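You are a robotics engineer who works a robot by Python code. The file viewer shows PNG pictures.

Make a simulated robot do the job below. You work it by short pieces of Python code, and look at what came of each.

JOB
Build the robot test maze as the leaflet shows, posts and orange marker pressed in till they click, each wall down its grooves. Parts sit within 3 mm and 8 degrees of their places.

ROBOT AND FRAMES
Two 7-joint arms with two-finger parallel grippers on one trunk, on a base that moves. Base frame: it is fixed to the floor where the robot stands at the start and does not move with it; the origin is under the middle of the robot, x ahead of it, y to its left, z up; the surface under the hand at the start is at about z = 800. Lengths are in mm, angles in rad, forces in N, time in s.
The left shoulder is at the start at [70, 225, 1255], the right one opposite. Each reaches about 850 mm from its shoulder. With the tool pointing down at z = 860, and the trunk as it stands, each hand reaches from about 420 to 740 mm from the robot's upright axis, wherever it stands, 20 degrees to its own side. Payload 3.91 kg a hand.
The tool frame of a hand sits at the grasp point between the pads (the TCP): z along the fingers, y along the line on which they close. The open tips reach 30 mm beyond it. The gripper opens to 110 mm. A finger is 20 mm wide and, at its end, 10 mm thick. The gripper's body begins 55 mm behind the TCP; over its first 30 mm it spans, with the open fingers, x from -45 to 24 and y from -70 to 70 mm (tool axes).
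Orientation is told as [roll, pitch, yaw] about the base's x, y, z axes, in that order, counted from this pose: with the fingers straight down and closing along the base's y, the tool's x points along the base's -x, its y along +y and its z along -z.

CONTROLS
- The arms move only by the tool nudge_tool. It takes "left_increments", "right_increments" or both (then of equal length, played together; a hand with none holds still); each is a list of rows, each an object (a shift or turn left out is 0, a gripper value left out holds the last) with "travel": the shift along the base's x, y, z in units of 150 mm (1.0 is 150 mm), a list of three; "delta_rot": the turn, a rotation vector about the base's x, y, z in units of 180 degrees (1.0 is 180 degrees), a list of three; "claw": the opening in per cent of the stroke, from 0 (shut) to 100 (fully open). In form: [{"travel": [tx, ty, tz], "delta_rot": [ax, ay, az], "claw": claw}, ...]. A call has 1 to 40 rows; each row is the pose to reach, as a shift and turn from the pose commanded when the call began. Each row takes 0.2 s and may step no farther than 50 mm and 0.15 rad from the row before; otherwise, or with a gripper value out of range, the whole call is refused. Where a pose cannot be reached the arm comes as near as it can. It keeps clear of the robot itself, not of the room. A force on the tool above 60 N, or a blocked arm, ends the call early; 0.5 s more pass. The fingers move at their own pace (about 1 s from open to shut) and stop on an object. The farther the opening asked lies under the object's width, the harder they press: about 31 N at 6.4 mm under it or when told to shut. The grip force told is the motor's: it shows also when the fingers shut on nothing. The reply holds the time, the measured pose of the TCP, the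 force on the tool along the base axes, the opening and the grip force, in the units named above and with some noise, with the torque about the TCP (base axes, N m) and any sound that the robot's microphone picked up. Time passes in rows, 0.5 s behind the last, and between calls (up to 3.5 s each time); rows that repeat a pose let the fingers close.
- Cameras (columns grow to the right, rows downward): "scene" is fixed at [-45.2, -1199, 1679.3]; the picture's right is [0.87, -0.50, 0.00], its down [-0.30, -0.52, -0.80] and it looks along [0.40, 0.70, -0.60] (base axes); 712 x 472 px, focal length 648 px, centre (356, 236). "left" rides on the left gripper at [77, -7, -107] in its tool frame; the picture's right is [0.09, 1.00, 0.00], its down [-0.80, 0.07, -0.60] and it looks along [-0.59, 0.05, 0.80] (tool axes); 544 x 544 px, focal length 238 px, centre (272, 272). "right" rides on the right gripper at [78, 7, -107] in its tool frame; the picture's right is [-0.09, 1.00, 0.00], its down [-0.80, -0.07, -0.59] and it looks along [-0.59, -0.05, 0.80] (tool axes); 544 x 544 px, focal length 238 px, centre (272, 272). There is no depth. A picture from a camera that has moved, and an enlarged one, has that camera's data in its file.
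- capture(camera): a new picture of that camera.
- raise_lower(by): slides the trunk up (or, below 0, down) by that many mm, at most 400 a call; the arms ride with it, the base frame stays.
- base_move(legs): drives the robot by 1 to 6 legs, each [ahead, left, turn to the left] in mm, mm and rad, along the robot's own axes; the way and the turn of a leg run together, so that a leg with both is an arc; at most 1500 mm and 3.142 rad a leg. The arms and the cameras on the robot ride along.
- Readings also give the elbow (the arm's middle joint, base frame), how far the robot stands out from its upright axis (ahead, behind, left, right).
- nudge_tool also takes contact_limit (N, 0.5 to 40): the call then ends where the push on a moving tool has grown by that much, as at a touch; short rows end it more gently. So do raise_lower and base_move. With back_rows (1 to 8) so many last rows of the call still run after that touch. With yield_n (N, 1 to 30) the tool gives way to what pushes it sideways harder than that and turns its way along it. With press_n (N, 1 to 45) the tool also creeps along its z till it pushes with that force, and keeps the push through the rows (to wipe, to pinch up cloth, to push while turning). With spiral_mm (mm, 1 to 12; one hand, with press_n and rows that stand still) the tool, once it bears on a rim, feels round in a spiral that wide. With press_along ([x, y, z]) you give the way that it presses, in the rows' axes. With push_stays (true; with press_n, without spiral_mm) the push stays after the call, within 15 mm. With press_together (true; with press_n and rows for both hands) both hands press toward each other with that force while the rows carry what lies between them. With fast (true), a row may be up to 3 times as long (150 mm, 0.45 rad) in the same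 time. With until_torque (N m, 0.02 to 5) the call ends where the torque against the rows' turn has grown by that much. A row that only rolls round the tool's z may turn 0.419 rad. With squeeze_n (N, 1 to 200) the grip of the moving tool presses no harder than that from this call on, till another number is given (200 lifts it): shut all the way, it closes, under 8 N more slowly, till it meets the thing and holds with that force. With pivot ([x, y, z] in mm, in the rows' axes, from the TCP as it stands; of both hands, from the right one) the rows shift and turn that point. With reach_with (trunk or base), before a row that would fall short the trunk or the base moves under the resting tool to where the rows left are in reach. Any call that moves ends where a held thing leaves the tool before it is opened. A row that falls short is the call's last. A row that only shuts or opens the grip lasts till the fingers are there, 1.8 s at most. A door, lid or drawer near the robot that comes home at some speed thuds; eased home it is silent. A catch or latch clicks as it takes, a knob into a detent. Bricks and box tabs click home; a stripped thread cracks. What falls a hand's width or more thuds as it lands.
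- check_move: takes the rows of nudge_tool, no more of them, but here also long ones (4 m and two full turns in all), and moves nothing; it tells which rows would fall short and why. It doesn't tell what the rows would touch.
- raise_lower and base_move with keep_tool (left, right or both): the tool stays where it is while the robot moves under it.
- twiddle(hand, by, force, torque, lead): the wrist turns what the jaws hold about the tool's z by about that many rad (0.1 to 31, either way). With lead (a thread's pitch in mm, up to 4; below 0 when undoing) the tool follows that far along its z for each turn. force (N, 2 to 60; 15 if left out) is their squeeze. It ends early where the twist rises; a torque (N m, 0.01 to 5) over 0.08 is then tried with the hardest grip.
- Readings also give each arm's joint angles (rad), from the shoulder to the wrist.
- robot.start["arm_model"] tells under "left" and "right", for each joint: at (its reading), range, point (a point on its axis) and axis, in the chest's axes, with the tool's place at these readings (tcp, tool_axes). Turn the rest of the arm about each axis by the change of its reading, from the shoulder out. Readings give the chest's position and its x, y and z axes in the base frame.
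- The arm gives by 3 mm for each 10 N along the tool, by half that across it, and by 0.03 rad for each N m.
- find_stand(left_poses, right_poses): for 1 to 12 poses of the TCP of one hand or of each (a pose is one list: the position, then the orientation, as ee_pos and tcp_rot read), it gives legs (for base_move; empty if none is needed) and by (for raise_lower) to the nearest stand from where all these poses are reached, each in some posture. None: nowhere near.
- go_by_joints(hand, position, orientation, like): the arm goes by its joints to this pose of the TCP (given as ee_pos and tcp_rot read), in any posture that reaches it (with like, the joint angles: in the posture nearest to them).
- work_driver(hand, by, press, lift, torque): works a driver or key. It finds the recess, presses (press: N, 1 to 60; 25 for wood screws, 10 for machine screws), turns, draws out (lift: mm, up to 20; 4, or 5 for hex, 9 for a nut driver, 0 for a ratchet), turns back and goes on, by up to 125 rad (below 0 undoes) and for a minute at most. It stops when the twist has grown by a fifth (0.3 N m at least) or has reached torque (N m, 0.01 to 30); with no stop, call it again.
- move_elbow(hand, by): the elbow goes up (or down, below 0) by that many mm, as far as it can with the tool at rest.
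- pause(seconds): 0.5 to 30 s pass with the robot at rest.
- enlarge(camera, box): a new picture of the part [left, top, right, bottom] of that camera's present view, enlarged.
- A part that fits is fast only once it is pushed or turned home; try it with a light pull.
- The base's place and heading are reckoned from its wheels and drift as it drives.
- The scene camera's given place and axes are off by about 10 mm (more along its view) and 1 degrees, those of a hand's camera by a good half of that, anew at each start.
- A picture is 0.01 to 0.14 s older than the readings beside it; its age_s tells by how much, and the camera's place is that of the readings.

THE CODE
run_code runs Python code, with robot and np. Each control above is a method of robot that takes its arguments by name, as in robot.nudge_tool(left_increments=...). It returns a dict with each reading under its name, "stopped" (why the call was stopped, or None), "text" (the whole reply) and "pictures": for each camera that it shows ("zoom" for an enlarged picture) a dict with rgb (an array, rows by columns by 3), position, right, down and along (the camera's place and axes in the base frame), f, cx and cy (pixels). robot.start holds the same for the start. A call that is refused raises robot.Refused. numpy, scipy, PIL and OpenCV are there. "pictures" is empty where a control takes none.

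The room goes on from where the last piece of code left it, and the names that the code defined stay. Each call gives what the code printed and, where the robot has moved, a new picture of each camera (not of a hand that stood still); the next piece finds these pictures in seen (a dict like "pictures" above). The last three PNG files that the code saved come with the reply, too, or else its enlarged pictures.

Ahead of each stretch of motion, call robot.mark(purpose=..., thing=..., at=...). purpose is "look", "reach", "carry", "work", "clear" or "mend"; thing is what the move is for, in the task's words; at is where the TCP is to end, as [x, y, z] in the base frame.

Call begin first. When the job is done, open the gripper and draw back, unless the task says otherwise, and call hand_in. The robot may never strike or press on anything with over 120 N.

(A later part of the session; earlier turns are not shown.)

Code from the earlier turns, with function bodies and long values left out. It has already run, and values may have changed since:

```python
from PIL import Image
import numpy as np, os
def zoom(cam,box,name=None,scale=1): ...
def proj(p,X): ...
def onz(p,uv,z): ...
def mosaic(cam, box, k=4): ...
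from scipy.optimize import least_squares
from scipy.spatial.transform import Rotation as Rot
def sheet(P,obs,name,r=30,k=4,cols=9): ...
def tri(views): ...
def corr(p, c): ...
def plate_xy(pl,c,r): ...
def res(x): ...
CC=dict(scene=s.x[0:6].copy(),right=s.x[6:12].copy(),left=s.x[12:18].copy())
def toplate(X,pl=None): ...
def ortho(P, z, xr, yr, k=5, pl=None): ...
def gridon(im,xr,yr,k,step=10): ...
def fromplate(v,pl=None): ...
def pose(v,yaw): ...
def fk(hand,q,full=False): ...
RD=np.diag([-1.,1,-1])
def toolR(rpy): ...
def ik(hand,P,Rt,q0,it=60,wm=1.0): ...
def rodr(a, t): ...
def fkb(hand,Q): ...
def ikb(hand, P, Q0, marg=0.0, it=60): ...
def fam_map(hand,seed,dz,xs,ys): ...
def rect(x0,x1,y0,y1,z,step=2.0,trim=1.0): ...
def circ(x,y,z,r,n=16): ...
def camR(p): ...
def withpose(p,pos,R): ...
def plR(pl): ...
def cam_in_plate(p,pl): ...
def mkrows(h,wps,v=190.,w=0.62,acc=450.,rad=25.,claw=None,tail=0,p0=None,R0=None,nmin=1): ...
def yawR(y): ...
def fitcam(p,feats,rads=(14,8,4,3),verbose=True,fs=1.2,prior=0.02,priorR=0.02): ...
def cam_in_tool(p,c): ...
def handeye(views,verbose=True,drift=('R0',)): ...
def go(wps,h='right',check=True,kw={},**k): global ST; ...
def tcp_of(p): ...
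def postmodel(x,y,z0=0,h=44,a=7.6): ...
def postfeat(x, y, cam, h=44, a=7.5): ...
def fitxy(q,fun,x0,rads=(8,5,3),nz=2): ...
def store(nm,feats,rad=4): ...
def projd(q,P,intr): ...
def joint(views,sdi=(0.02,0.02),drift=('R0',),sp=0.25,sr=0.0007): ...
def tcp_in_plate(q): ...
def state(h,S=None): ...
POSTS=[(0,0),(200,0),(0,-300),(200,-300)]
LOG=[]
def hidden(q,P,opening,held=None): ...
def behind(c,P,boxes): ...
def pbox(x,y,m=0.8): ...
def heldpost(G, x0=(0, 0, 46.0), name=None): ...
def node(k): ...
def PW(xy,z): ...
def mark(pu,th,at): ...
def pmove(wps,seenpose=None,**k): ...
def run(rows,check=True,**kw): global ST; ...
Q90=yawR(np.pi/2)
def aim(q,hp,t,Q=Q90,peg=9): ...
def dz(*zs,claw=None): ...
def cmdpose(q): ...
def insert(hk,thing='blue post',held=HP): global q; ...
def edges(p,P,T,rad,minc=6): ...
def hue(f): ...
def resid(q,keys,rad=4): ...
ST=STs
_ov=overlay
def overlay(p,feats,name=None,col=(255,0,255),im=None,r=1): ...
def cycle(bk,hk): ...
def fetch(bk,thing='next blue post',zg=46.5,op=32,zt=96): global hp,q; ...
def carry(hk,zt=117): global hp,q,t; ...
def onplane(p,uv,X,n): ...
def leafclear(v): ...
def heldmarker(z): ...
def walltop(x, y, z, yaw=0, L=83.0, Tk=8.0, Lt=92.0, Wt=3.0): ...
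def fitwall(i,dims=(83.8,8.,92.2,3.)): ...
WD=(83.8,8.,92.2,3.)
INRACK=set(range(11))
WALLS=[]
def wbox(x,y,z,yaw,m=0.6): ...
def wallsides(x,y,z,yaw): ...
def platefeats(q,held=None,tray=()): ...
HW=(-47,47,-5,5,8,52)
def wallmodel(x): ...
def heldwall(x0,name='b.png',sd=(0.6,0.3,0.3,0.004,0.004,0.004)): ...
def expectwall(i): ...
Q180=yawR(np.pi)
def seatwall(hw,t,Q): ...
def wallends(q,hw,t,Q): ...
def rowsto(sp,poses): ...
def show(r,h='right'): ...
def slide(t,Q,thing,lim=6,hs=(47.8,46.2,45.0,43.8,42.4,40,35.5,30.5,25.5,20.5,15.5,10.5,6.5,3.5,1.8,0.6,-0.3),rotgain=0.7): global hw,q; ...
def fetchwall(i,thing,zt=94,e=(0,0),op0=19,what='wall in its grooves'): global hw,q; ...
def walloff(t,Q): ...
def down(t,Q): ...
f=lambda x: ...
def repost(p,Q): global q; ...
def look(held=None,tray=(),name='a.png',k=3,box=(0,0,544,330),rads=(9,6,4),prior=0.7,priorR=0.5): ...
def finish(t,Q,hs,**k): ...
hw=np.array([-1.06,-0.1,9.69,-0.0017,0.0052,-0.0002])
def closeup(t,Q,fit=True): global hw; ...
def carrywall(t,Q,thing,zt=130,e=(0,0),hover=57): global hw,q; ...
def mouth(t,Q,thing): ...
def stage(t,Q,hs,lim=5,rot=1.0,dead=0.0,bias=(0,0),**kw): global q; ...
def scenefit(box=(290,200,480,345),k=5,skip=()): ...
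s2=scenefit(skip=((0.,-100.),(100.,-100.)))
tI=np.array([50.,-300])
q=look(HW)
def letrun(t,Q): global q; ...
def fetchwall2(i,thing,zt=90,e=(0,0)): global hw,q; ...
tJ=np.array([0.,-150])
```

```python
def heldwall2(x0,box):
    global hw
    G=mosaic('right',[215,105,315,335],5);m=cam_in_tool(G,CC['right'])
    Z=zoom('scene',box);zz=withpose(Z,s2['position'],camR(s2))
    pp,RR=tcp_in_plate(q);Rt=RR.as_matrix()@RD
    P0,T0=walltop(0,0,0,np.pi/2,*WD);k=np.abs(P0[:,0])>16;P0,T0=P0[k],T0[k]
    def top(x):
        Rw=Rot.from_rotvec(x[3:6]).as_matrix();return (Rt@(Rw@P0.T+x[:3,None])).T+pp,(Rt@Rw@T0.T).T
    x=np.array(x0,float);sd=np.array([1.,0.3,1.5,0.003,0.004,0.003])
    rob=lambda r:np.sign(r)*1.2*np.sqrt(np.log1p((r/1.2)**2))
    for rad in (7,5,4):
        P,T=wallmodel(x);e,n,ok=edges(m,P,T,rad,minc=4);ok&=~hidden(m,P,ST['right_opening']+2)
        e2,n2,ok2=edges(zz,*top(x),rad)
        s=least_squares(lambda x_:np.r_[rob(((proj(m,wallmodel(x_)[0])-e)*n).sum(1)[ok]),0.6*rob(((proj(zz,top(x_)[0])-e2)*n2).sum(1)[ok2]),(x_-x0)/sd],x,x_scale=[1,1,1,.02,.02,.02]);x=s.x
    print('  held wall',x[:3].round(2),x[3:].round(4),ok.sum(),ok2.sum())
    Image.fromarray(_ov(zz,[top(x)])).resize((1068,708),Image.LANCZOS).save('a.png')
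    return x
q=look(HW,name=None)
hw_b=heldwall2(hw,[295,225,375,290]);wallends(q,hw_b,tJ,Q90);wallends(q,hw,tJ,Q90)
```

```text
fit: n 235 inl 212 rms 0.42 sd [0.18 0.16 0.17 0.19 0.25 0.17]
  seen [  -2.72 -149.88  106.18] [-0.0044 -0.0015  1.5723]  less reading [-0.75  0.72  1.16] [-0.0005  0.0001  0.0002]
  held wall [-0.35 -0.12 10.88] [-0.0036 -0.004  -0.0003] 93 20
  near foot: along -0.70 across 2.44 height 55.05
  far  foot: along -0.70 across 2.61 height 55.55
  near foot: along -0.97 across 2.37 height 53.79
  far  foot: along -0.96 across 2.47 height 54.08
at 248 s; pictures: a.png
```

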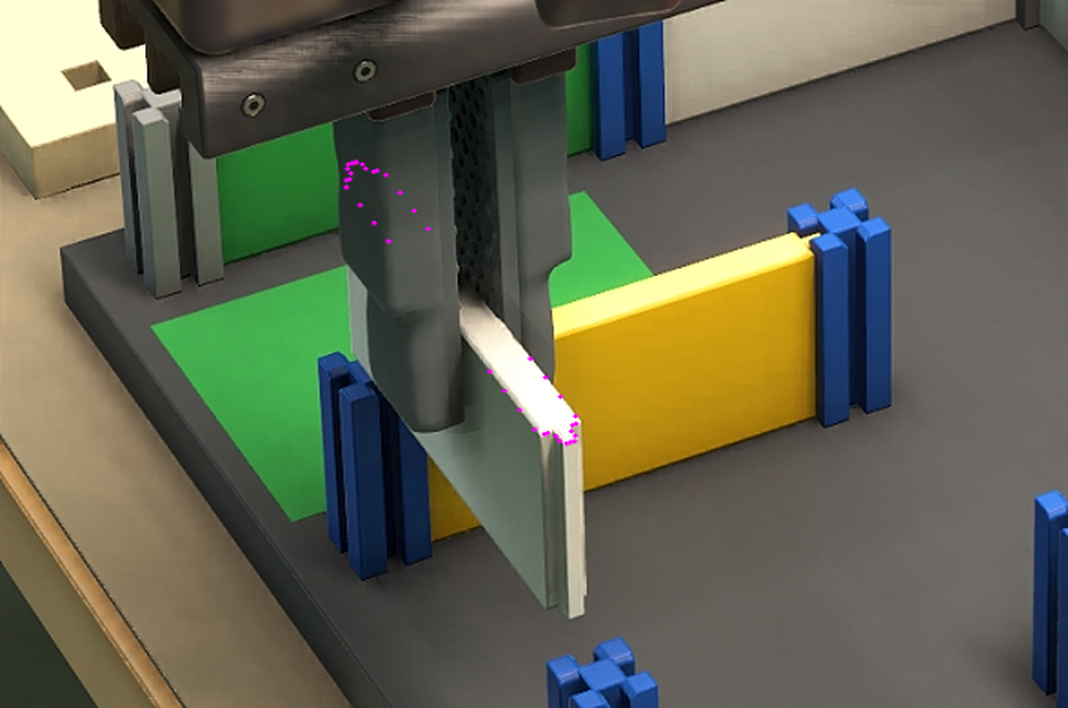

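```python
hw=hw_b;SHOW={'b.png'}
mark('work','slide the white wall down its grooves',fromplate(seatwall(hw,tJ,Q90)[0]))
stage(tJ,Q90,(54,51.5,49,46.7),rot=0);closeup(tJ,Q90,False)
```

```text
correction [ 2.53 -0.7 ] [-0.  0. -0.]
t 249.1 | pos [396.5, -298.0, 910.3] rot [-0.006, 0.002, 1.534] | F [0.0, -0.7, -0.7] M [0.02, 0.01, 0.02] | open 6.7 30.9
   q [1.614, 1.005, -1.984, 2.377, -1.286, -0.26, 1.367] chest z 1257.2 []
  fit: n 223 inl 210 rms 0.42 sd [0.18 0.16 0.16 0.19 0.25 0.17]
  seen [  -0.23 -151.33   98.07] [-0.005  -0.0007  1.5739]  less reading [-1.34  0.75  1.27] [ 0.0015 -0.0015  0.0024]
  near foot: along 0.79 across -0.16 height 46.98
  far  foot: along 0.79 across 0.16 height 47.40
at 249 s; pictures: scene, right, b.png
```

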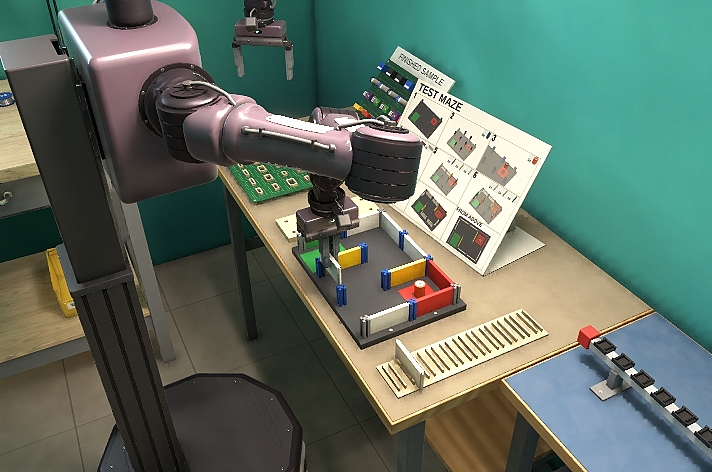

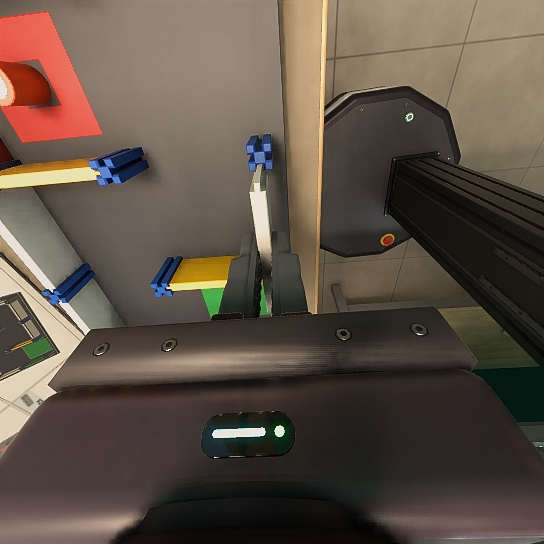

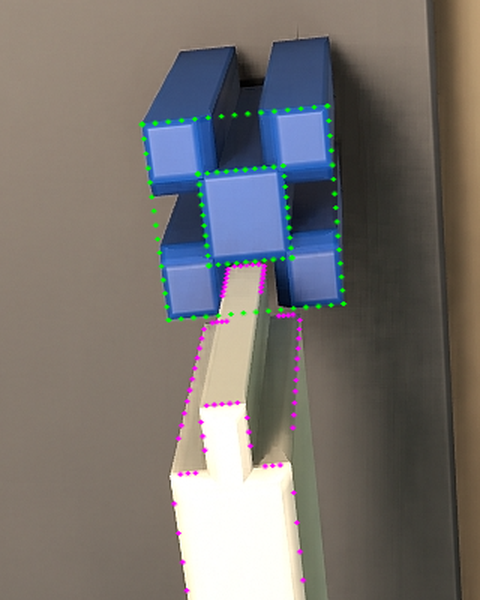

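```python
stage(tJ,Q90,(46.6,45.8,45.2),rot=0,dead=0.2,bias=(0,-0.1),lim=3);closeup(tJ,Q90,False)
```

```text
correction [0.   0.69] [-0.  0. -0.]
t 250.6 | pos [395.6, -297.5, 908.1] rot [-0.004, 0.002, 1.534] | F [-0.8, -0.9, -0.7] M [0.0, 0.01, -0.01] | open 6.7 31.2
   q [1.606, 1.002, -1.988, 2.372, -1.279, -0.269, 1.363] chest z 1257.2 []
  fit: n 215 inl 205 rms 0.42 sd [0.17 0.16 0.16 0.19 0.25 0.16]
  seen [   0.4  -150.38   94.96] [-0.005  -0.0007  1.5738]  less reading [-1.72 -0.15  1.03] [-0.0004 -0.0027  0.0021]
  near foot: along -0.16 across -0.78 height 43.87
  far  foot: along -0.16 across -0.48 height 44.30
at 251 s; pictures: scene, right, b.png
```

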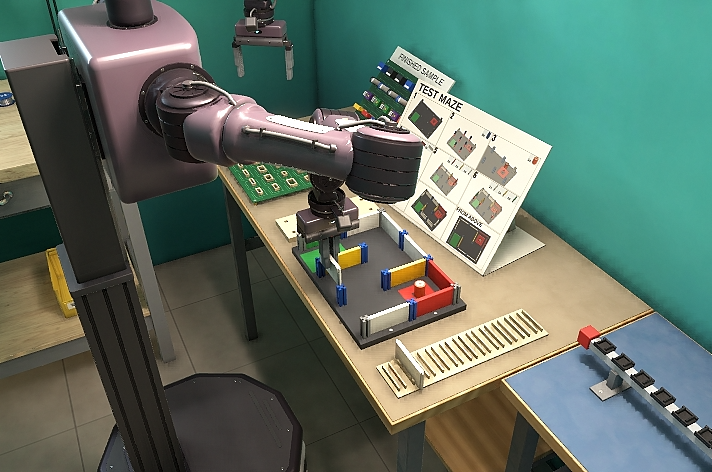

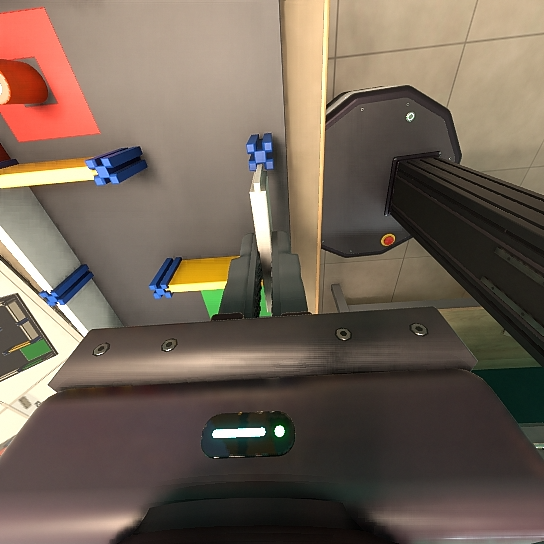

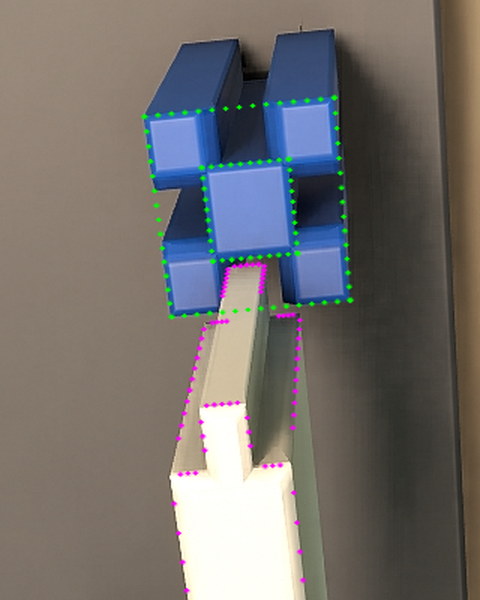

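```python
stage(tJ,Q90,(43.8,43,42,41),rot=0,dead=9,bias=(-0.5,-0.05),lim=2.5);closeup(tJ,Q90,False)
```

```text
correction [-0.5  -0.05] [-0.  0. -0.]
t 251.6 | pos [395.8, -298.4, 905.0] rot [-0.004, 0.0, 1.534] | F [0.0, -0.3, 0.0] M [0.03, 0.02, 0.05] | open 6.7 30.7
   q [1.597, 1.004, -1.991, 2.368, -1.274, -0.279, 1.36] chest z 1257.2 []
  fit: n 216 inl 204 rms 0.40 sd [0.17 0.15 0.15 0.18 0.25 0.17]
  seen [  -0.48 -151.09   92.05] [-0.0049 -0.001   1.5733]  less reading [0.37 0.11 0.16] [-0.0006 -0.0008  0.0017]
  near foot: along 0.53 across 0.13 height 40.94
  far  foot: along 0.53 across 0.40 height 41.40
at 252 s; pictures: scene, b.png
```

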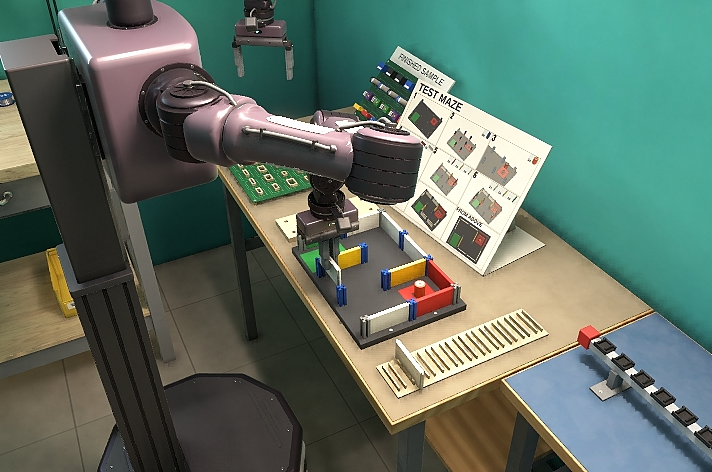

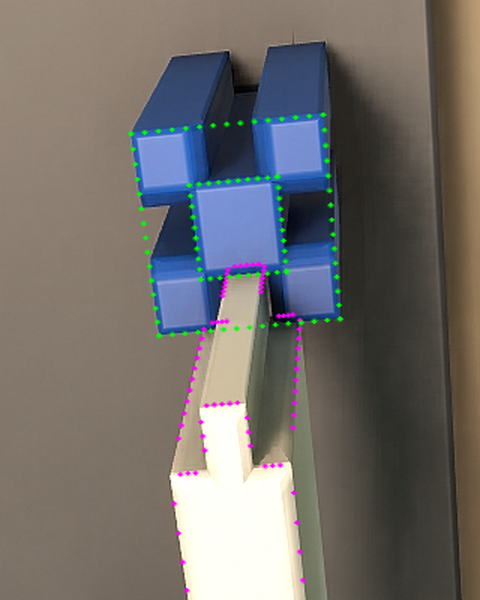

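```python
letrun(tJ,Q90)
```

```text
t 252.6 | pos [396.3, -298.4, 904.9] rot [-0.004, 0.002, 1.534] | F [0.6, 0.0, -0.6] M [0.03, -0.03, 0.01] | open 12.0 0.1
   q [1.597, 1.002, -1.991, 2.367, -1.274, -0.278, 1.358] chest z 1257.2 ['heard: pop']
  fit: n 239 inl 220 rms 0.39 sd [0.15 0.14 0.14 0.18 0.23 0.14]
  seen [   0.06 -151.15   91.71] [-0.0039 -0.001   1.5728]  less reading [ 0.28 -0.78  0.45] [-0.0004 -0.0015 -0.0006]
at 253 s; pictures: scene, right, a.png
```

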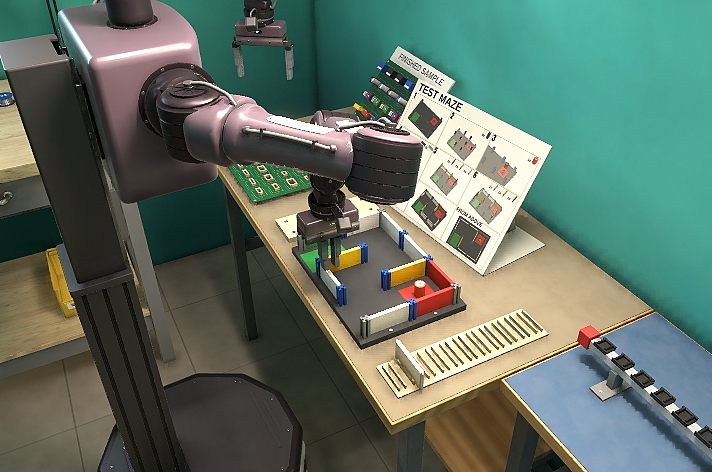

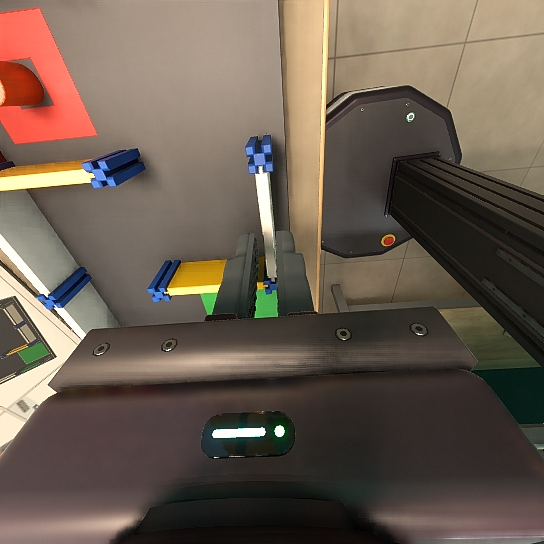

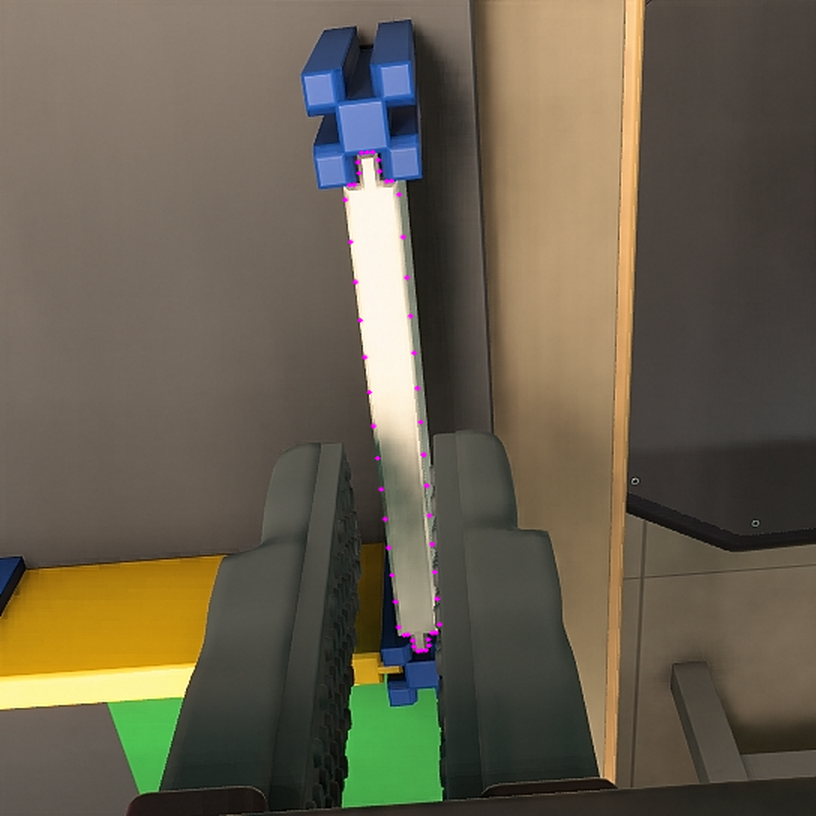

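```python
s2=scenefit(skip=((0.,-100.),(0.,-200.)))
for p in POSTS:
    x,n,N=fitxy(s2,lambda d:rect(p[0]+d[0]-3.5,p[0]+d[0]+3.5,p[1]+d[1]-3.5,p[1]+d[1]+3.5,44,1.0,0.8),[0,0],rads=(5,3))
    x2,n2,N2=fitxy(s2,lambda d:(postfeat(p[0]+d[0],p[1]+d[1],s2)),[0,0],rads=(5,3))
    print(p,x.round(2),n,N,'|',x2.round(2),n2,N2)
Image.fromarray(s2['rgb']).save('a.png')
Image.fromarray(robot.capture(camera='right')['pictures']['right']['rgb']).save('b.png')
```

```text
fit: n 371 inl 361 rms 0.35 sd [0.47 0.5  0.34 0.11 0.1  0.11]
(0, 0) [ 2.37 -1.08] 11 28 | [-0.   -0.15] 20 42
(200, 0) [-0.3  -0.22] 23 28 | [-0.14 -0.33] 25 42
(0, -300) [-0.01 -0.07] 28 28 | [ 0.   -0.05] 41 42
(200, -300) [-0.1  -0.05] 30 28 | [-0.08 -0.06] 30 42
(np.float64(200.0), np.float64(-200.0)) [0.05 0.01] 26 28 | [0.07 0.01] 18 42
(np.float64(100.0), np.float64(-300.0)) [0.11 0.06] 29 28 | [0.03 0.1 ] 31 42
(np.float64(0.0), np.float64(-200.0)) [-0.07 -0.09] 29 28 | [-0.1 -0. ] 42 42
(np.float64(200.0), np.float64(-100.0)) [-0.07  0.19] 20 28 | [0.11 0.08] 27 42
(np.float64(100.0), np.float64(-100.0)) [ 0.06 -0.02] 28 28 | [0.07 0.05] 30 42
(100.0, -200.0) [0.09 0.01] 29 28 | [0.04 0.03] 43 42
(100.0, 0.0) [-3.37  3.26] 6 28 | [1.68 3.3 ] 6 42
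(0.0, -100.0) [-0.08  0.17] 16 28 | [-0.09  0.28] 24 42
at 253 s; pictures: a.png, b.png
```

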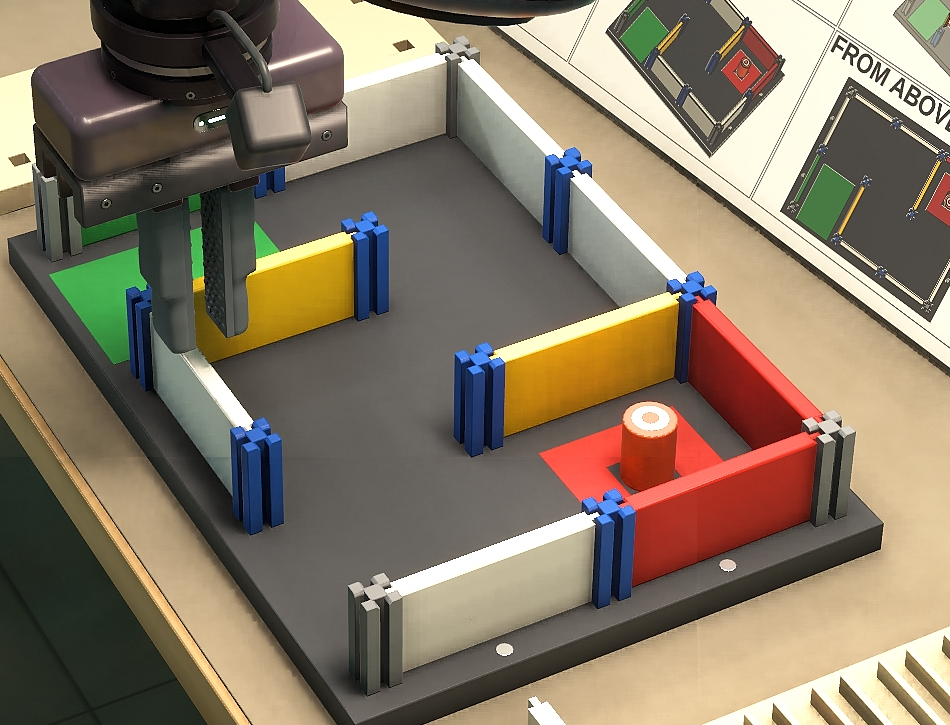

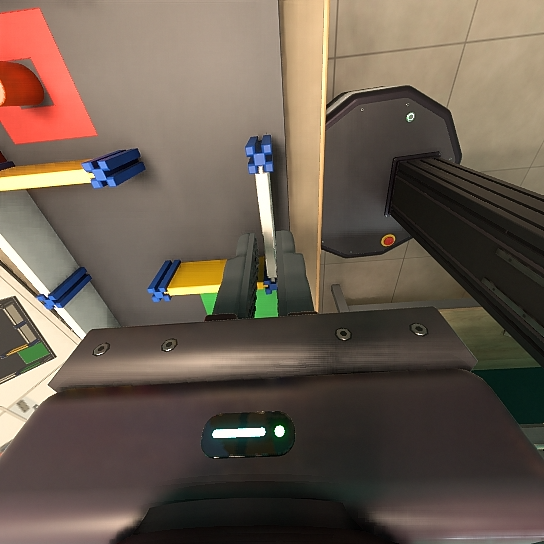

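```python
print(len(LOG))
for M,qq,st in LOG[-8:]:
    pp,_=tcp_in_plate(qq)
    out=[]
    for p in ((0.,-200.),(100.,-200.),(0.,-100.),(100.,-100.)):
        try:
            x,n,N=fitxy(qq,lambda d:rect(p[0]+d[0]-3.5,p[0]+d[0]+3.5,p[1]+d[1]-3.5,p[1]+d[1]+3.5,44,1.0,0.8),[0,0],rads=(5,3))
            out.append((x.round(2).tolist(),n))
        except Exception as e: out.append(None)
    print(round(st['time'],1) if 'time' in st else '',pp.round(1),np.round(st['right_wrist_force'],1),'heard' in st['text'],out)
G=zoom('right',[215,110,305,200]);g=withpose(G,q['position'],camR(q))
Image.fromarray(_ov(g,[rect(-3.5,3.5,-203.5,-196.5,44,0.7,0),rect(-7.5,7.5,-207.5,-192.5,44,1,0)])).resize((816,816),Image.LANCZOS).save('a.png')
Z=zoom('scene',[300,240,370,320],'b.png',1.3)
print(ST['text'])
```

```text
87
 [  50.6 -299.3   86. ] [0.5 0.3 0.5] False [([-0.04, 0.0], 29), ([0.01, 0.01], 27), ([0.04, 0.0], 26), ([0.0, 0.0], 2)]
 [  91.3 -410.8   44.8] [-0.1  0.4  0.5] False [([0.0, 0.0], 2), ([0.0, 0.0], 2), ([0.0, 0.0], 2), ([0.0, 0.0], 2)]
 [  -2.7 -149.9  106.2] [0.2 0.1 0.4] False [([-0.06, 0.32], 15), ([0.01, -0.01], 24), ([2.19, -0.69], 5), ([-0.04, -0.02], 28)]
 [  -2.7 -149.9  106.2] [0.2 0.1 0.4] False [([-0.05, 0.3], 15), ([0.01, -0.01], 23), ([2.19, -0.55], 5), ([-0.03, -0.02], 28)]
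 [  -0.2 -151.3   98.1] [ 0.  -0.7 -0.7] False [([-0.04, 0.32], 17), ([0.02, -0.03], 25), ([-1.9, 0.96], 14), ([-0.03, -0.08], 28)]
 [   0.4 -150.4   95. ] [-0.8 -0.9 -0.7] False [([0.04, 0.37], 19), ([0.05, -0.02], 24), ([-1.38, 0.57], 14), ([-0.02, -0.09], 28)]
 [  -0.5 -151.1   92. ] [ 0.  -0.3  0. ] False [([-0.01, -0.03], 14), ([0.04, -0.01], 24), ([-0.0, -1.1], 3), ([-0.0, -0.07], 28)]
 [   0.1 -151.2   91.7] [ 0.6  0.  -0.6] True [([0.02, 0.06], 15), ([0.07, -0.03], 25), ([0.66, -0.05], 23), ([0.02, -0.09], 29)]
time_s: 252.6
left_ee_pos: [487.5, 202.4, 1103.1]
left_tcp_rot: [-0.001, 0.001, 0.9]
left_wrist_force: [-0.4, 0.5, 0.4]
left_mean force: [-0.05, -0.09, -0.07]
left_wrist_torque: [-0.02, 0.0, -0.02]
left_opening: 110.1
left_gripper_force: 0.1
left_joint angles: [2.634, 1.08, -2.421, 2.15, -1.454, 0.435, -2.92]
left_elbow: [257.6, 380.7, 1382.5]
right_ee_pos: [396.3, -298.4, 904.9]
right_tcp_rot: [-0.004, 0.002, 1.534]
right_wrist_force: [0.6, 0.0, -0.6]
right_mean force: [-0.15, -0.21, 0.07]
right_wrist_torque: [0.03, -0.03, 0.01]
right_opening: 12.0
right_gripper_force: 0.1
right_joint angles: [1.597, 1.002, -1.991, 2.367, -1.274, -0.278, 1.358]
right_elbow: [345.1, -568.8, 1252.2]
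right joints allow a turn about the tool's z of: [1.571, -4.363]
trunk travel left (down, up): [-751.0, 189.0]
robot x, y, heading: [98.8, -100.6, -0.002]
stands out: [451.0, 265.0, 563.0, 539.0]
chest position: [102.7, -99.4, 1257.2]
chest axes: [[1.0, 0.0, -0.0031], [0.0, 1.0, -0.0004], [0.0031, 0.0004, 1.0]]
heard: pop
at 253 s; pictures: a.png, b.png
```

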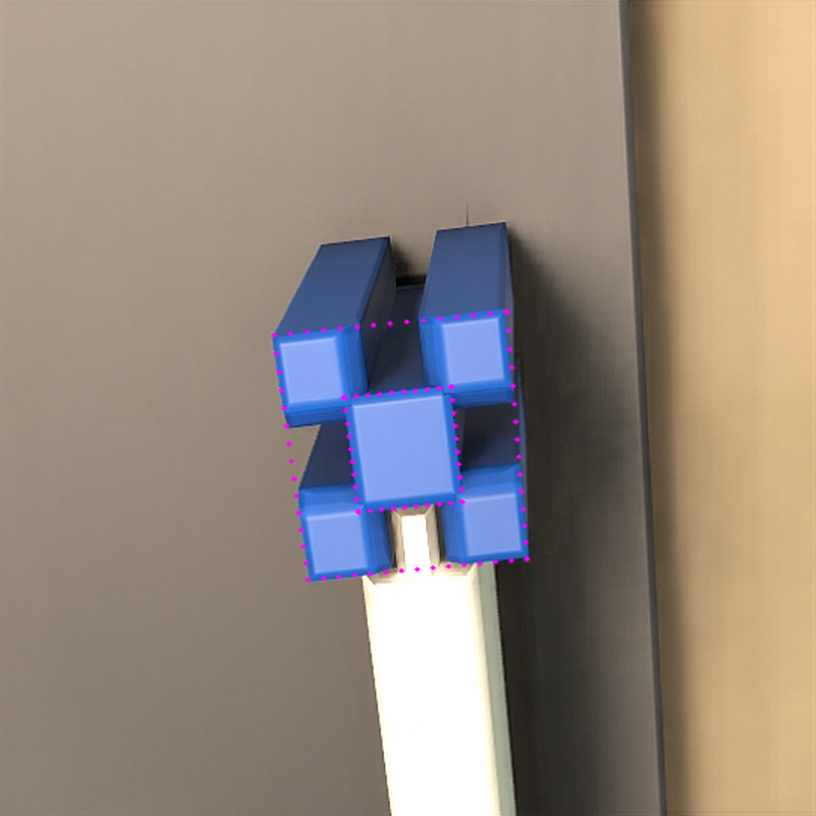

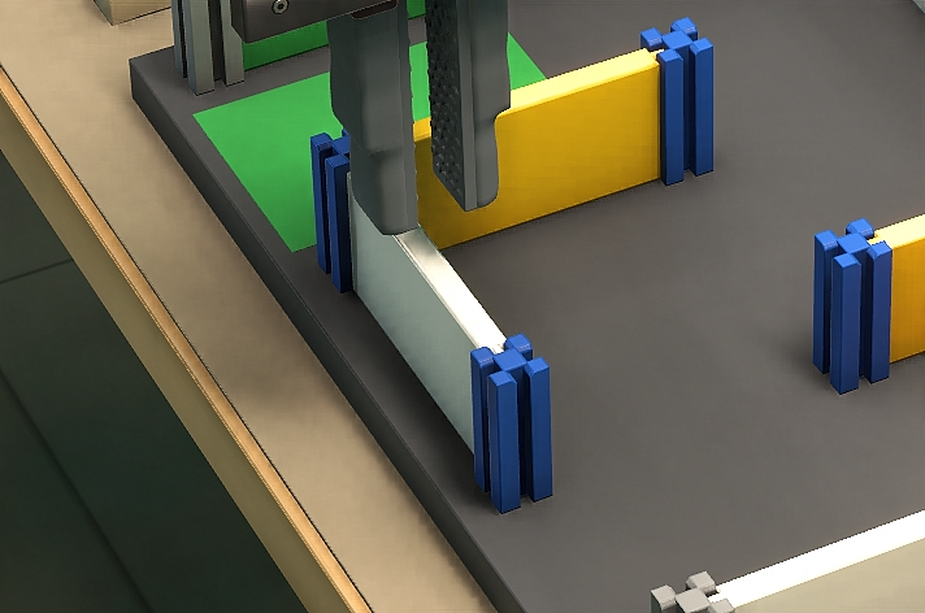

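```python
G=zoom('right',[245,262,295,312]);g=withpose(G,q['position'],camR(q))
Image.fromarray(_ov(g,[rect(-3.5,3.5,-103.5,-96.5,44,0.7,0),rect(-7.5,7.5,-107.5,-92.5,44,1,0)])).resize((816,816),Image.LANCZOS).save('a.png')
Z=zoom('scene',[305,250,335,285]);zz=withpose(Z,s2['position'],camR(s2))
Image.fromarray(_ov(zz,[postmodel(0,-100,a=7.5)])).resize((1068,708),Image.LANCZOS).save('b.png')
```

```text
at 253 s; pictures: a.png, b.png
```

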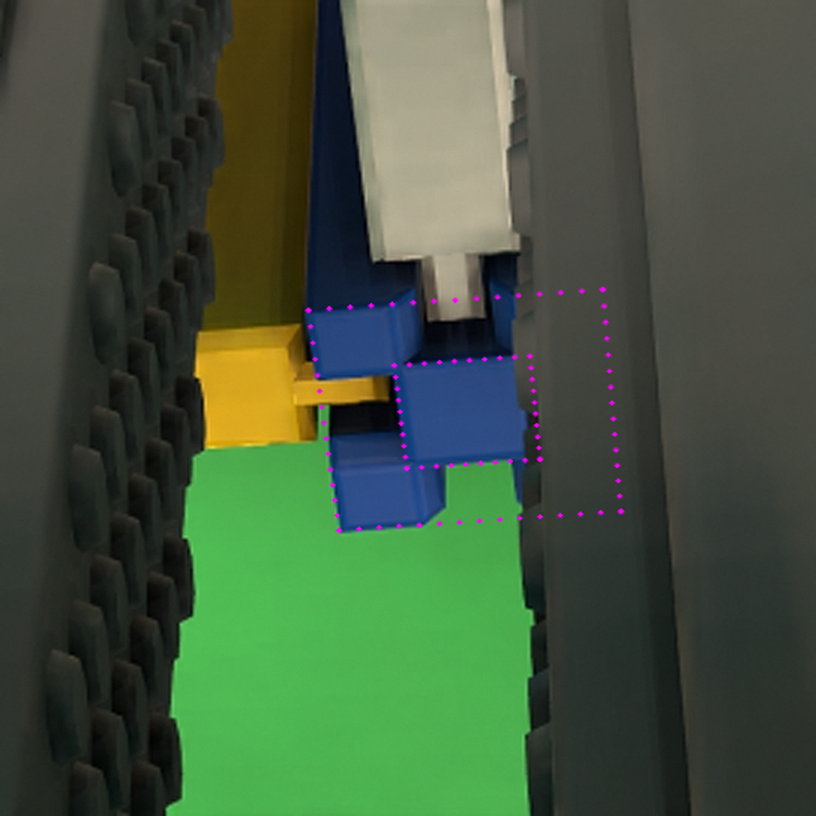

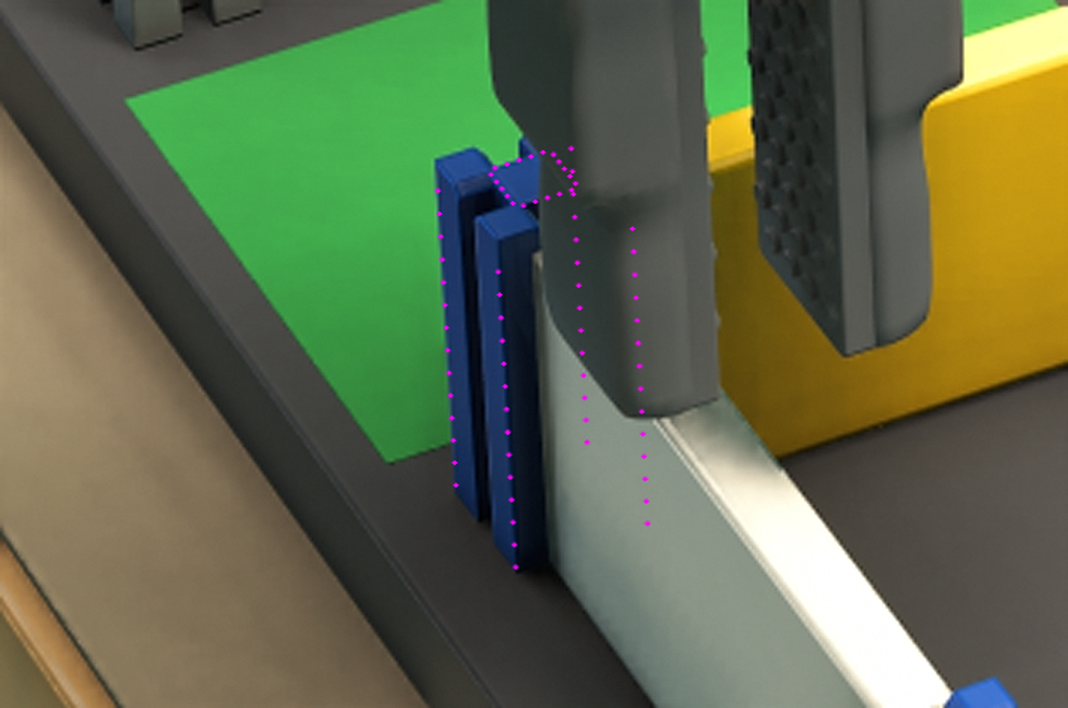

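```python
p=[a for a in POSTS if abs(a[0])<1 and abs(a[1]+200)<1][0]
sp=cmdpose(q)
mark('mend','blue post that popped loose',fromplate((p[0],p[1],47)))
rows=pmove([((0,-200,88),Q90),(0,-200,47)],sp,v=120,rad=[22],claw=30)
for r_ in rows: r_['claw']=30/1.1
for r_ in rows: print(np.round(np.array(r_['travel'])*150,1))
run(rows)
POSTS.remove(p);q=look();POSTS.append(p)
```

```text
[-0.3 -8.1 -0.6]
[ -1.2 -29.6  -2.4]
[ -1.9 -47.1 -15.2]
[ -1.9 -48.8 -36.5]
[ -1.9 -48.8 -44.7]
t 254.1 | pos [392.7, -348.3, 860.2] rot [-0.002, 0.002, 1.534] | F [0.0, 0.3, -0.9] M [-0.04, 0.01, 0.02] | open 29.9 0.0
   q [1.496, 1.18, -2.063, 2.278, -1.141, -0.38, 1.056] chest z 1257.2 []
  fit: n 123 inl 121 rms 0.29 sd [0.11 0.22 0.1  0.36 0.2  0.22]
  seen [  -0.68 -200.63   46.38] [-0.002   0.0002  1.5737]  less reading [-0.41  0.29 -0.7 ] [-0.0006  0.0006  0.0013]
at 254 s; pictures: scene, right, 1197_zoom.png, 1198_zoom.png, 1199_zoom.png
```

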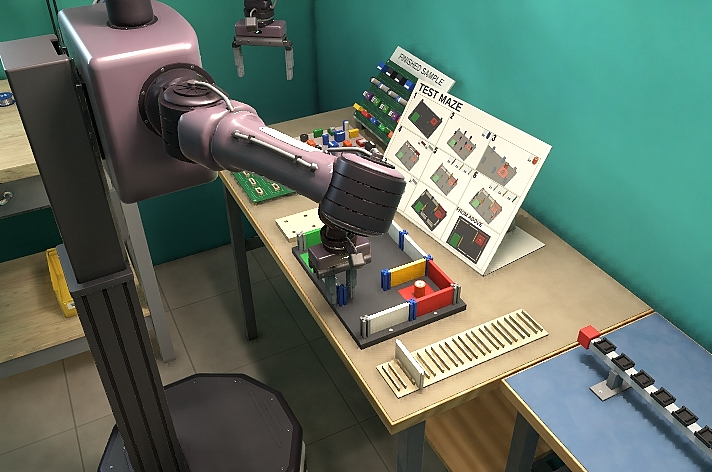

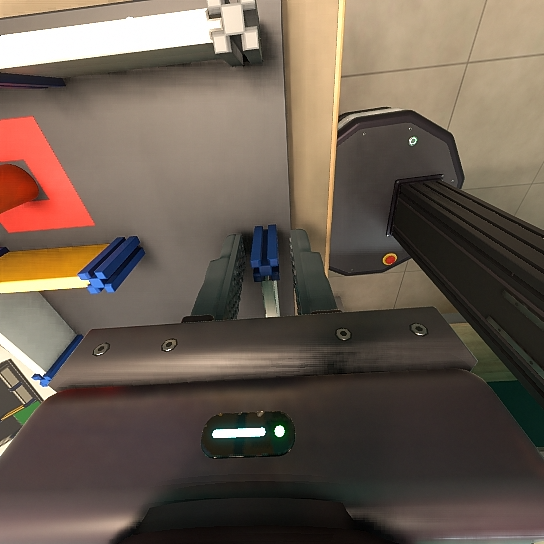

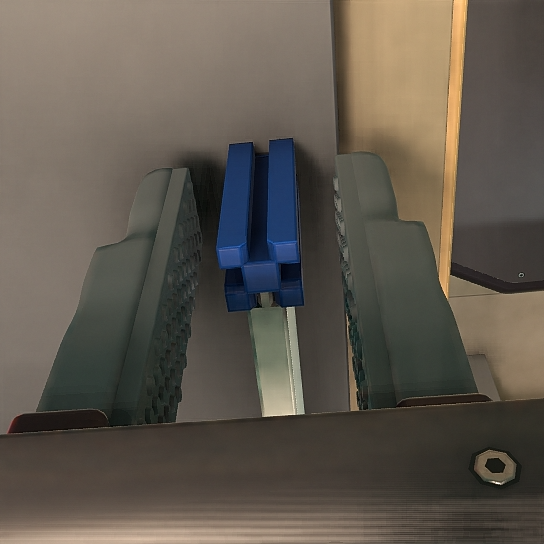

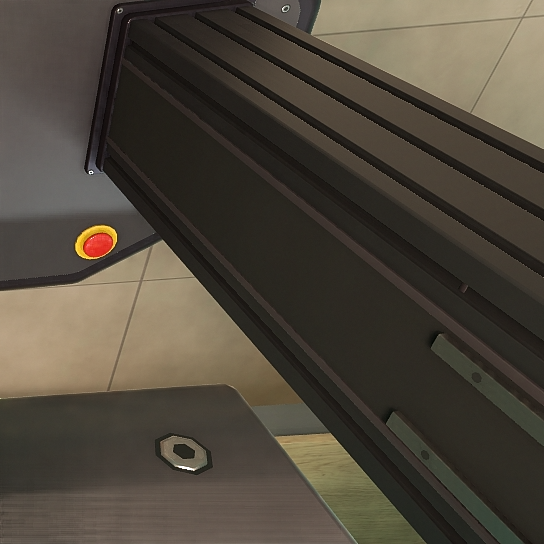

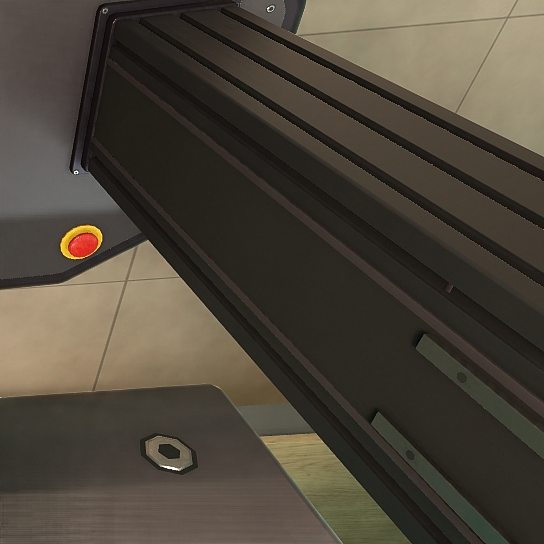

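```python
sp=tcp_in_plate(q)
rows=rowsto(sp,[((0,-200.3,46.4),sp[1])]);rows[0]['claw']=20/1.1
run(rows,check=False)
POSTS.remove(p);q=look();POSTS.append(p)
G=zoom('right',[225,215,315,305]);g=withpose(G,q['position'],camR(q))
Image.fromarray(_ov(g,[postmodel(0,-200,a=7.5)])).save('b.png')
```

```text
t 254.8 | pos [393.9, -348.1, 860.0] rot [-0.002, 0.002, 1.534] | F [0.7, -0.4, 0.0] M [-0.02, 0.0, -0.02] | open 20.1 0.1
   q [1.496, 1.176, -2.059, 2.272, -1.143, -0.377, 1.059] chest z 1257.2 []
  fit: n 121 inl 120 rms 0.34 sd [0.1  0.22 0.11 0.36 0.2  0.22]
  seen [   0.73 -200.22   46.57] [-0.0019 -0.0002  1.573 ]  less reading [ 1.15 -0.15  0.17] [-0.0006 -0.002   0.0002]
at 255 s; pictures: scene, right, b.png
```

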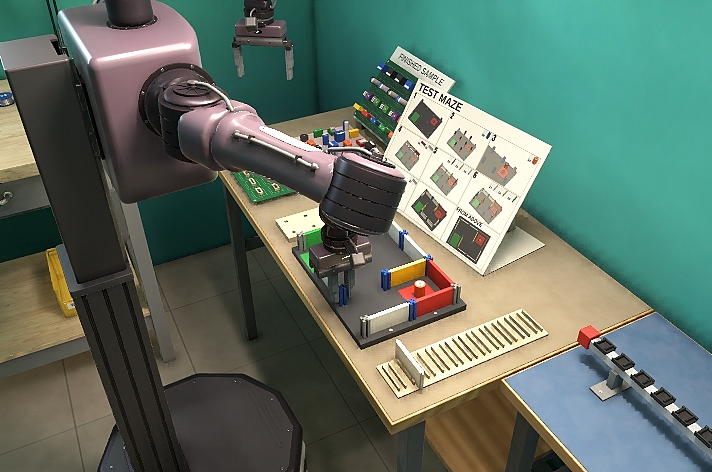

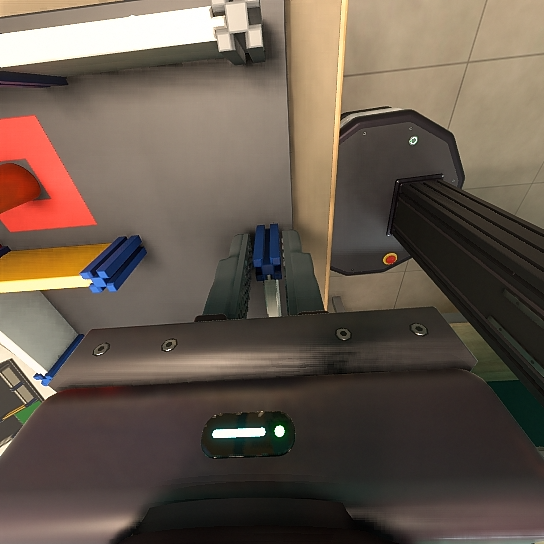

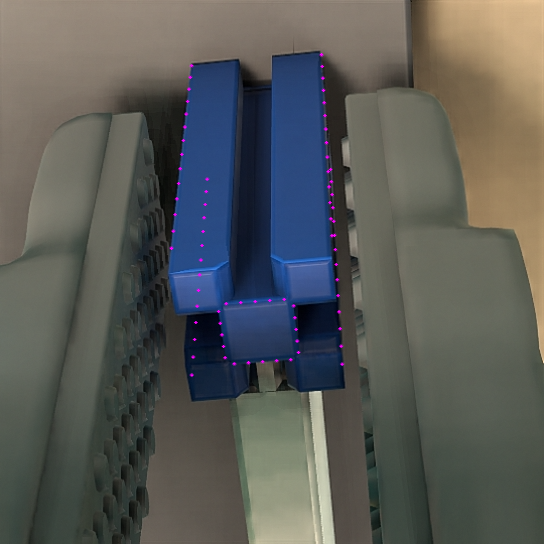

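```python
sp=tcp_in_plate(q)
rows=rowsto(sp,[((0.15,-200.22,46.5),sp[1])])
run(rows,check=False)
POSTS.remove(p);q=look();POSTS.append(p)
G=zoom('right',[225,215,315,305]);g=withpose(G,q['position'],camR(q))
Image.fromarray(_ov(g,[postmodel(0,-200,a=7.5)])).save('b.png')
```

```text
t 255.1 | pos [394.0, -348.1, 860.0] rot [-0.002, 0.002, 1.534] | F [0.6, -0.4, 0.1] M [0.01, 0.01, 0.03] | open 20.1 0.1
   q [1.496, 1.176, -2.059, 2.274, -1.143, -0.377, 1.059] chest z 1257.2 []
  fit: n 122 inl 121 rms 0.34 sd [0.11 0.22 0.11 0.36 0.21 0.22]
  seen [   0.76 -199.95   46.73] [-0.0024 -0.0004  1.5734]  less reading [1.08 0.13 0.34] [-0.0004 -0.0024  0.0004]
at 255 s; pictures: scene, b.png
```

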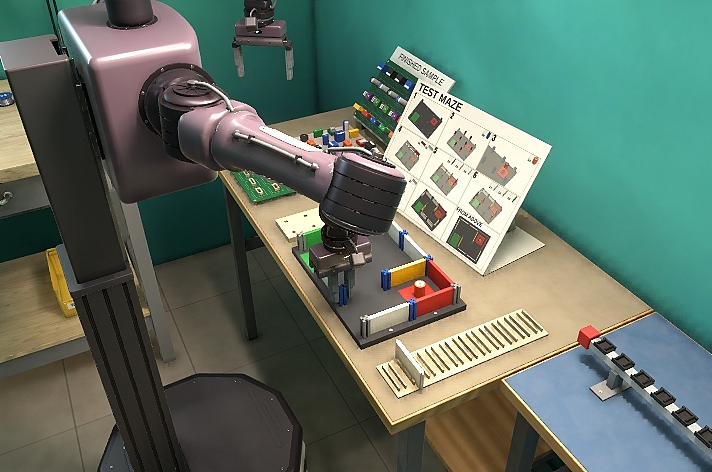

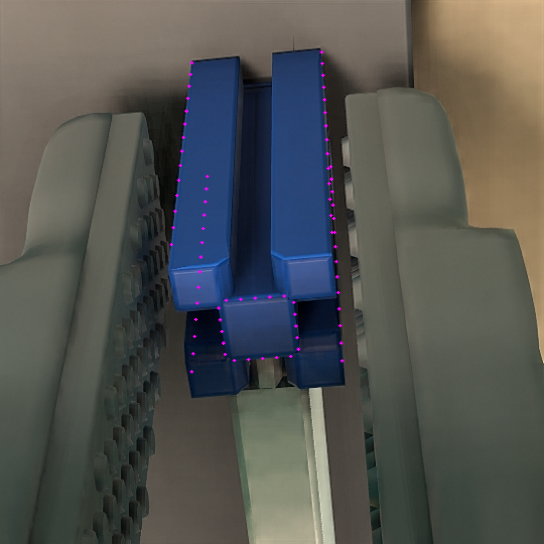

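```python
sp=tcp_in_plate(q)
r0=rowsto(sp,[((0.1,-200.0,46.7),sp[1])])[0]
t0=np.array(r0['travel'])
rows=[{'travel':t0.tolist()},{'travel':t0.tolist()},{'travel':t0.tolist(),'claw':0}]
mark('mend','blue post that popped loose',fromplate((0,-200,44)))
run(rows,check=False)
POSTS.remove(p);q=look();POSTS.append(p)
```

```text
t 256.5 | pos [393.5, -347.5, 858.0] rot [0.001, 0.003, 1.537] | F [1.4, -1.8, -0.4] M [-0.01, 0.02, 0.04] | open 14.6 30.7
   q [1.511, 1.171, -2.082, 2.274, -1.134, -0.375, 1.061] chest z 1256.8 ['heard: snap']
  fit: n 121 inl 119 rms 0.30 sd [0.1  0.22 0.11 0.36 0.21 0.22]
  seen [  -0.1  -200.08   45.87] [-0.0003 -0.0005  1.5735]  less reading [-0.14  0.17  1.23] [ 0.0017 -0.0006 -0.0009]
at 257 s; pictures: scene, right, 1229_zoom.png, 1230_zoom.png, 1231_zoom.png
```

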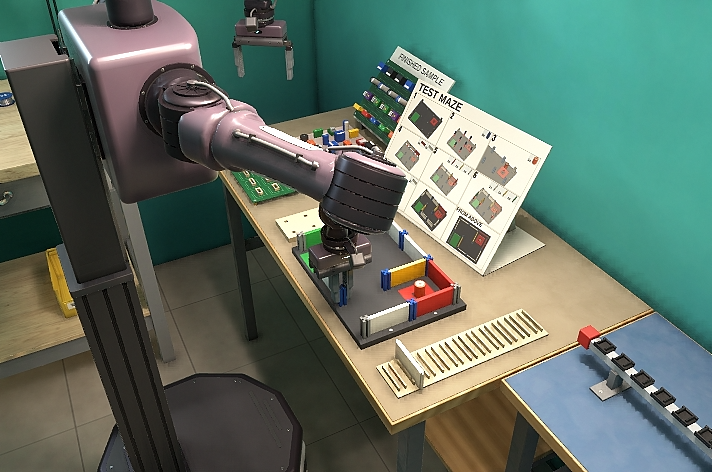

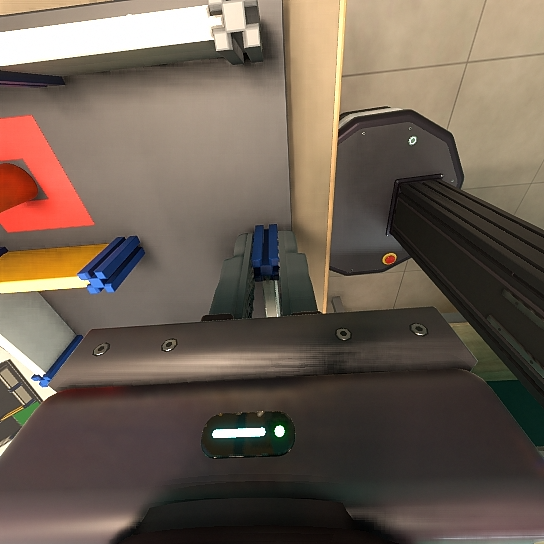

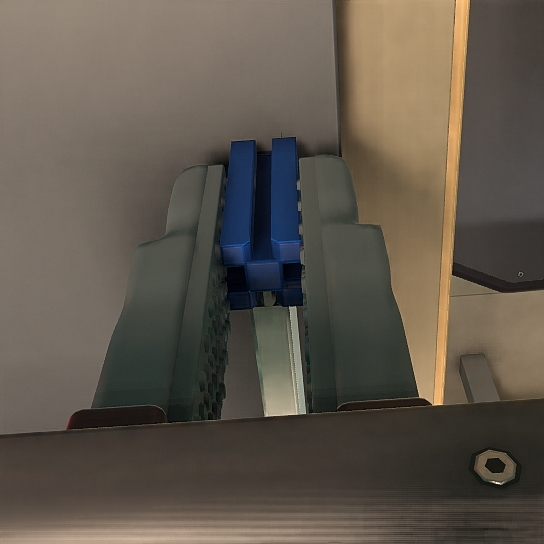

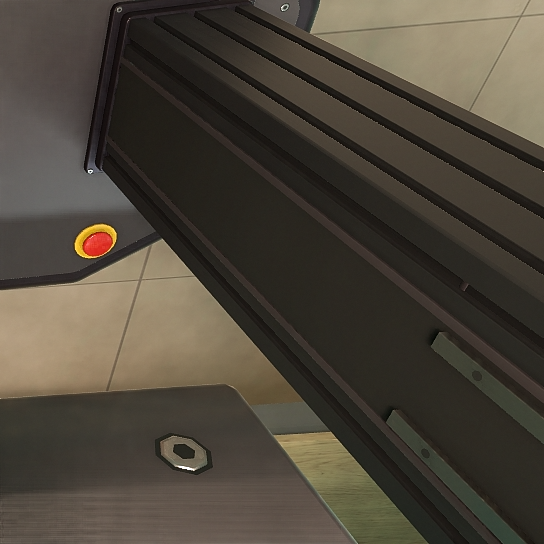

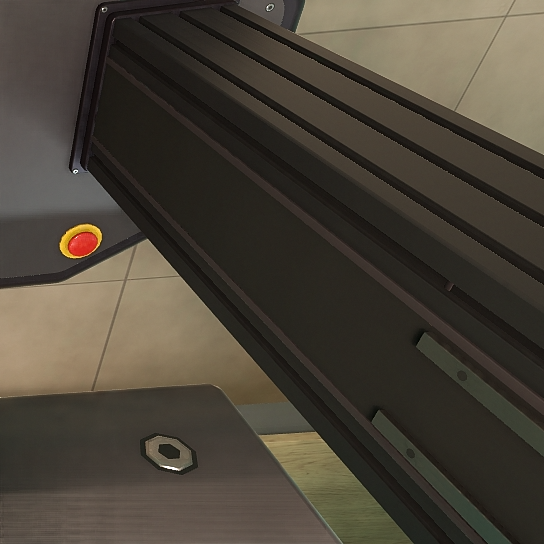

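```python
print([l for l in ST['text'].split('\n') if 'heard' in l])
fetchwall(1,'last white wall',op0=30,what='pressed-in post',e=(0,0.6))
```

```text
['heard: snap']
t 257.3 | pos [394.0, -346.6, 859.5] rot [0.001, 0.003, 1.537] | F [-0.3, -0.3, -0.3] M [0.0, -0.05, 0.02] | open 30.7 0.0
   q [1.513, 1.168, -2.08, 2.274, -1.136, -0.374, 1.065] chest z 1256.9 []
t 261.2 | pos [416.2, -557.7, 856.0] rot [0.001, 0.009, 1.528] | F [-0.6, 0.6, -0.3] M [0.0, 0.01, 0.01] | open 6.9 31.2
   q [1.527, 1.642, -1.997, 1.916, -1.126, -0.159, 0.281] chest z 1253.0 []
numpy/_core/fromnumeric.py:3860: RuntimeWarning: Mean of empty slice.
  return _methods._mean(a, axis=axis, dtype=dtype,
numpy/_core/_methods.py:144: RuntimeWarning: invalid value encountered in scalar divide
  ret = ret.dtype.type(ret / rcount)
  fit: n 0 inl 0 rms nan sd [0.83 0.83 0.83 0.33 0.33 0.33]
  seen [  31.26 -409.94   43.43] [0.0015 0.0063 1.5655]  less reading [0.29 0.31 0.9 ] [ 0.  0. -0.]
  in the rack [-0.04  1.2  11.09] [ 0.0015 -0.0063 -0.0053]
  held wall [-0.37 -0.15 11.01] [-0.0031 -0.0054 -0.0028] inl 83 of 91
at 261 s; pictures: scene, right, 1244_zoom.png, 1245_zoom.png, 1246_zoom.png
```

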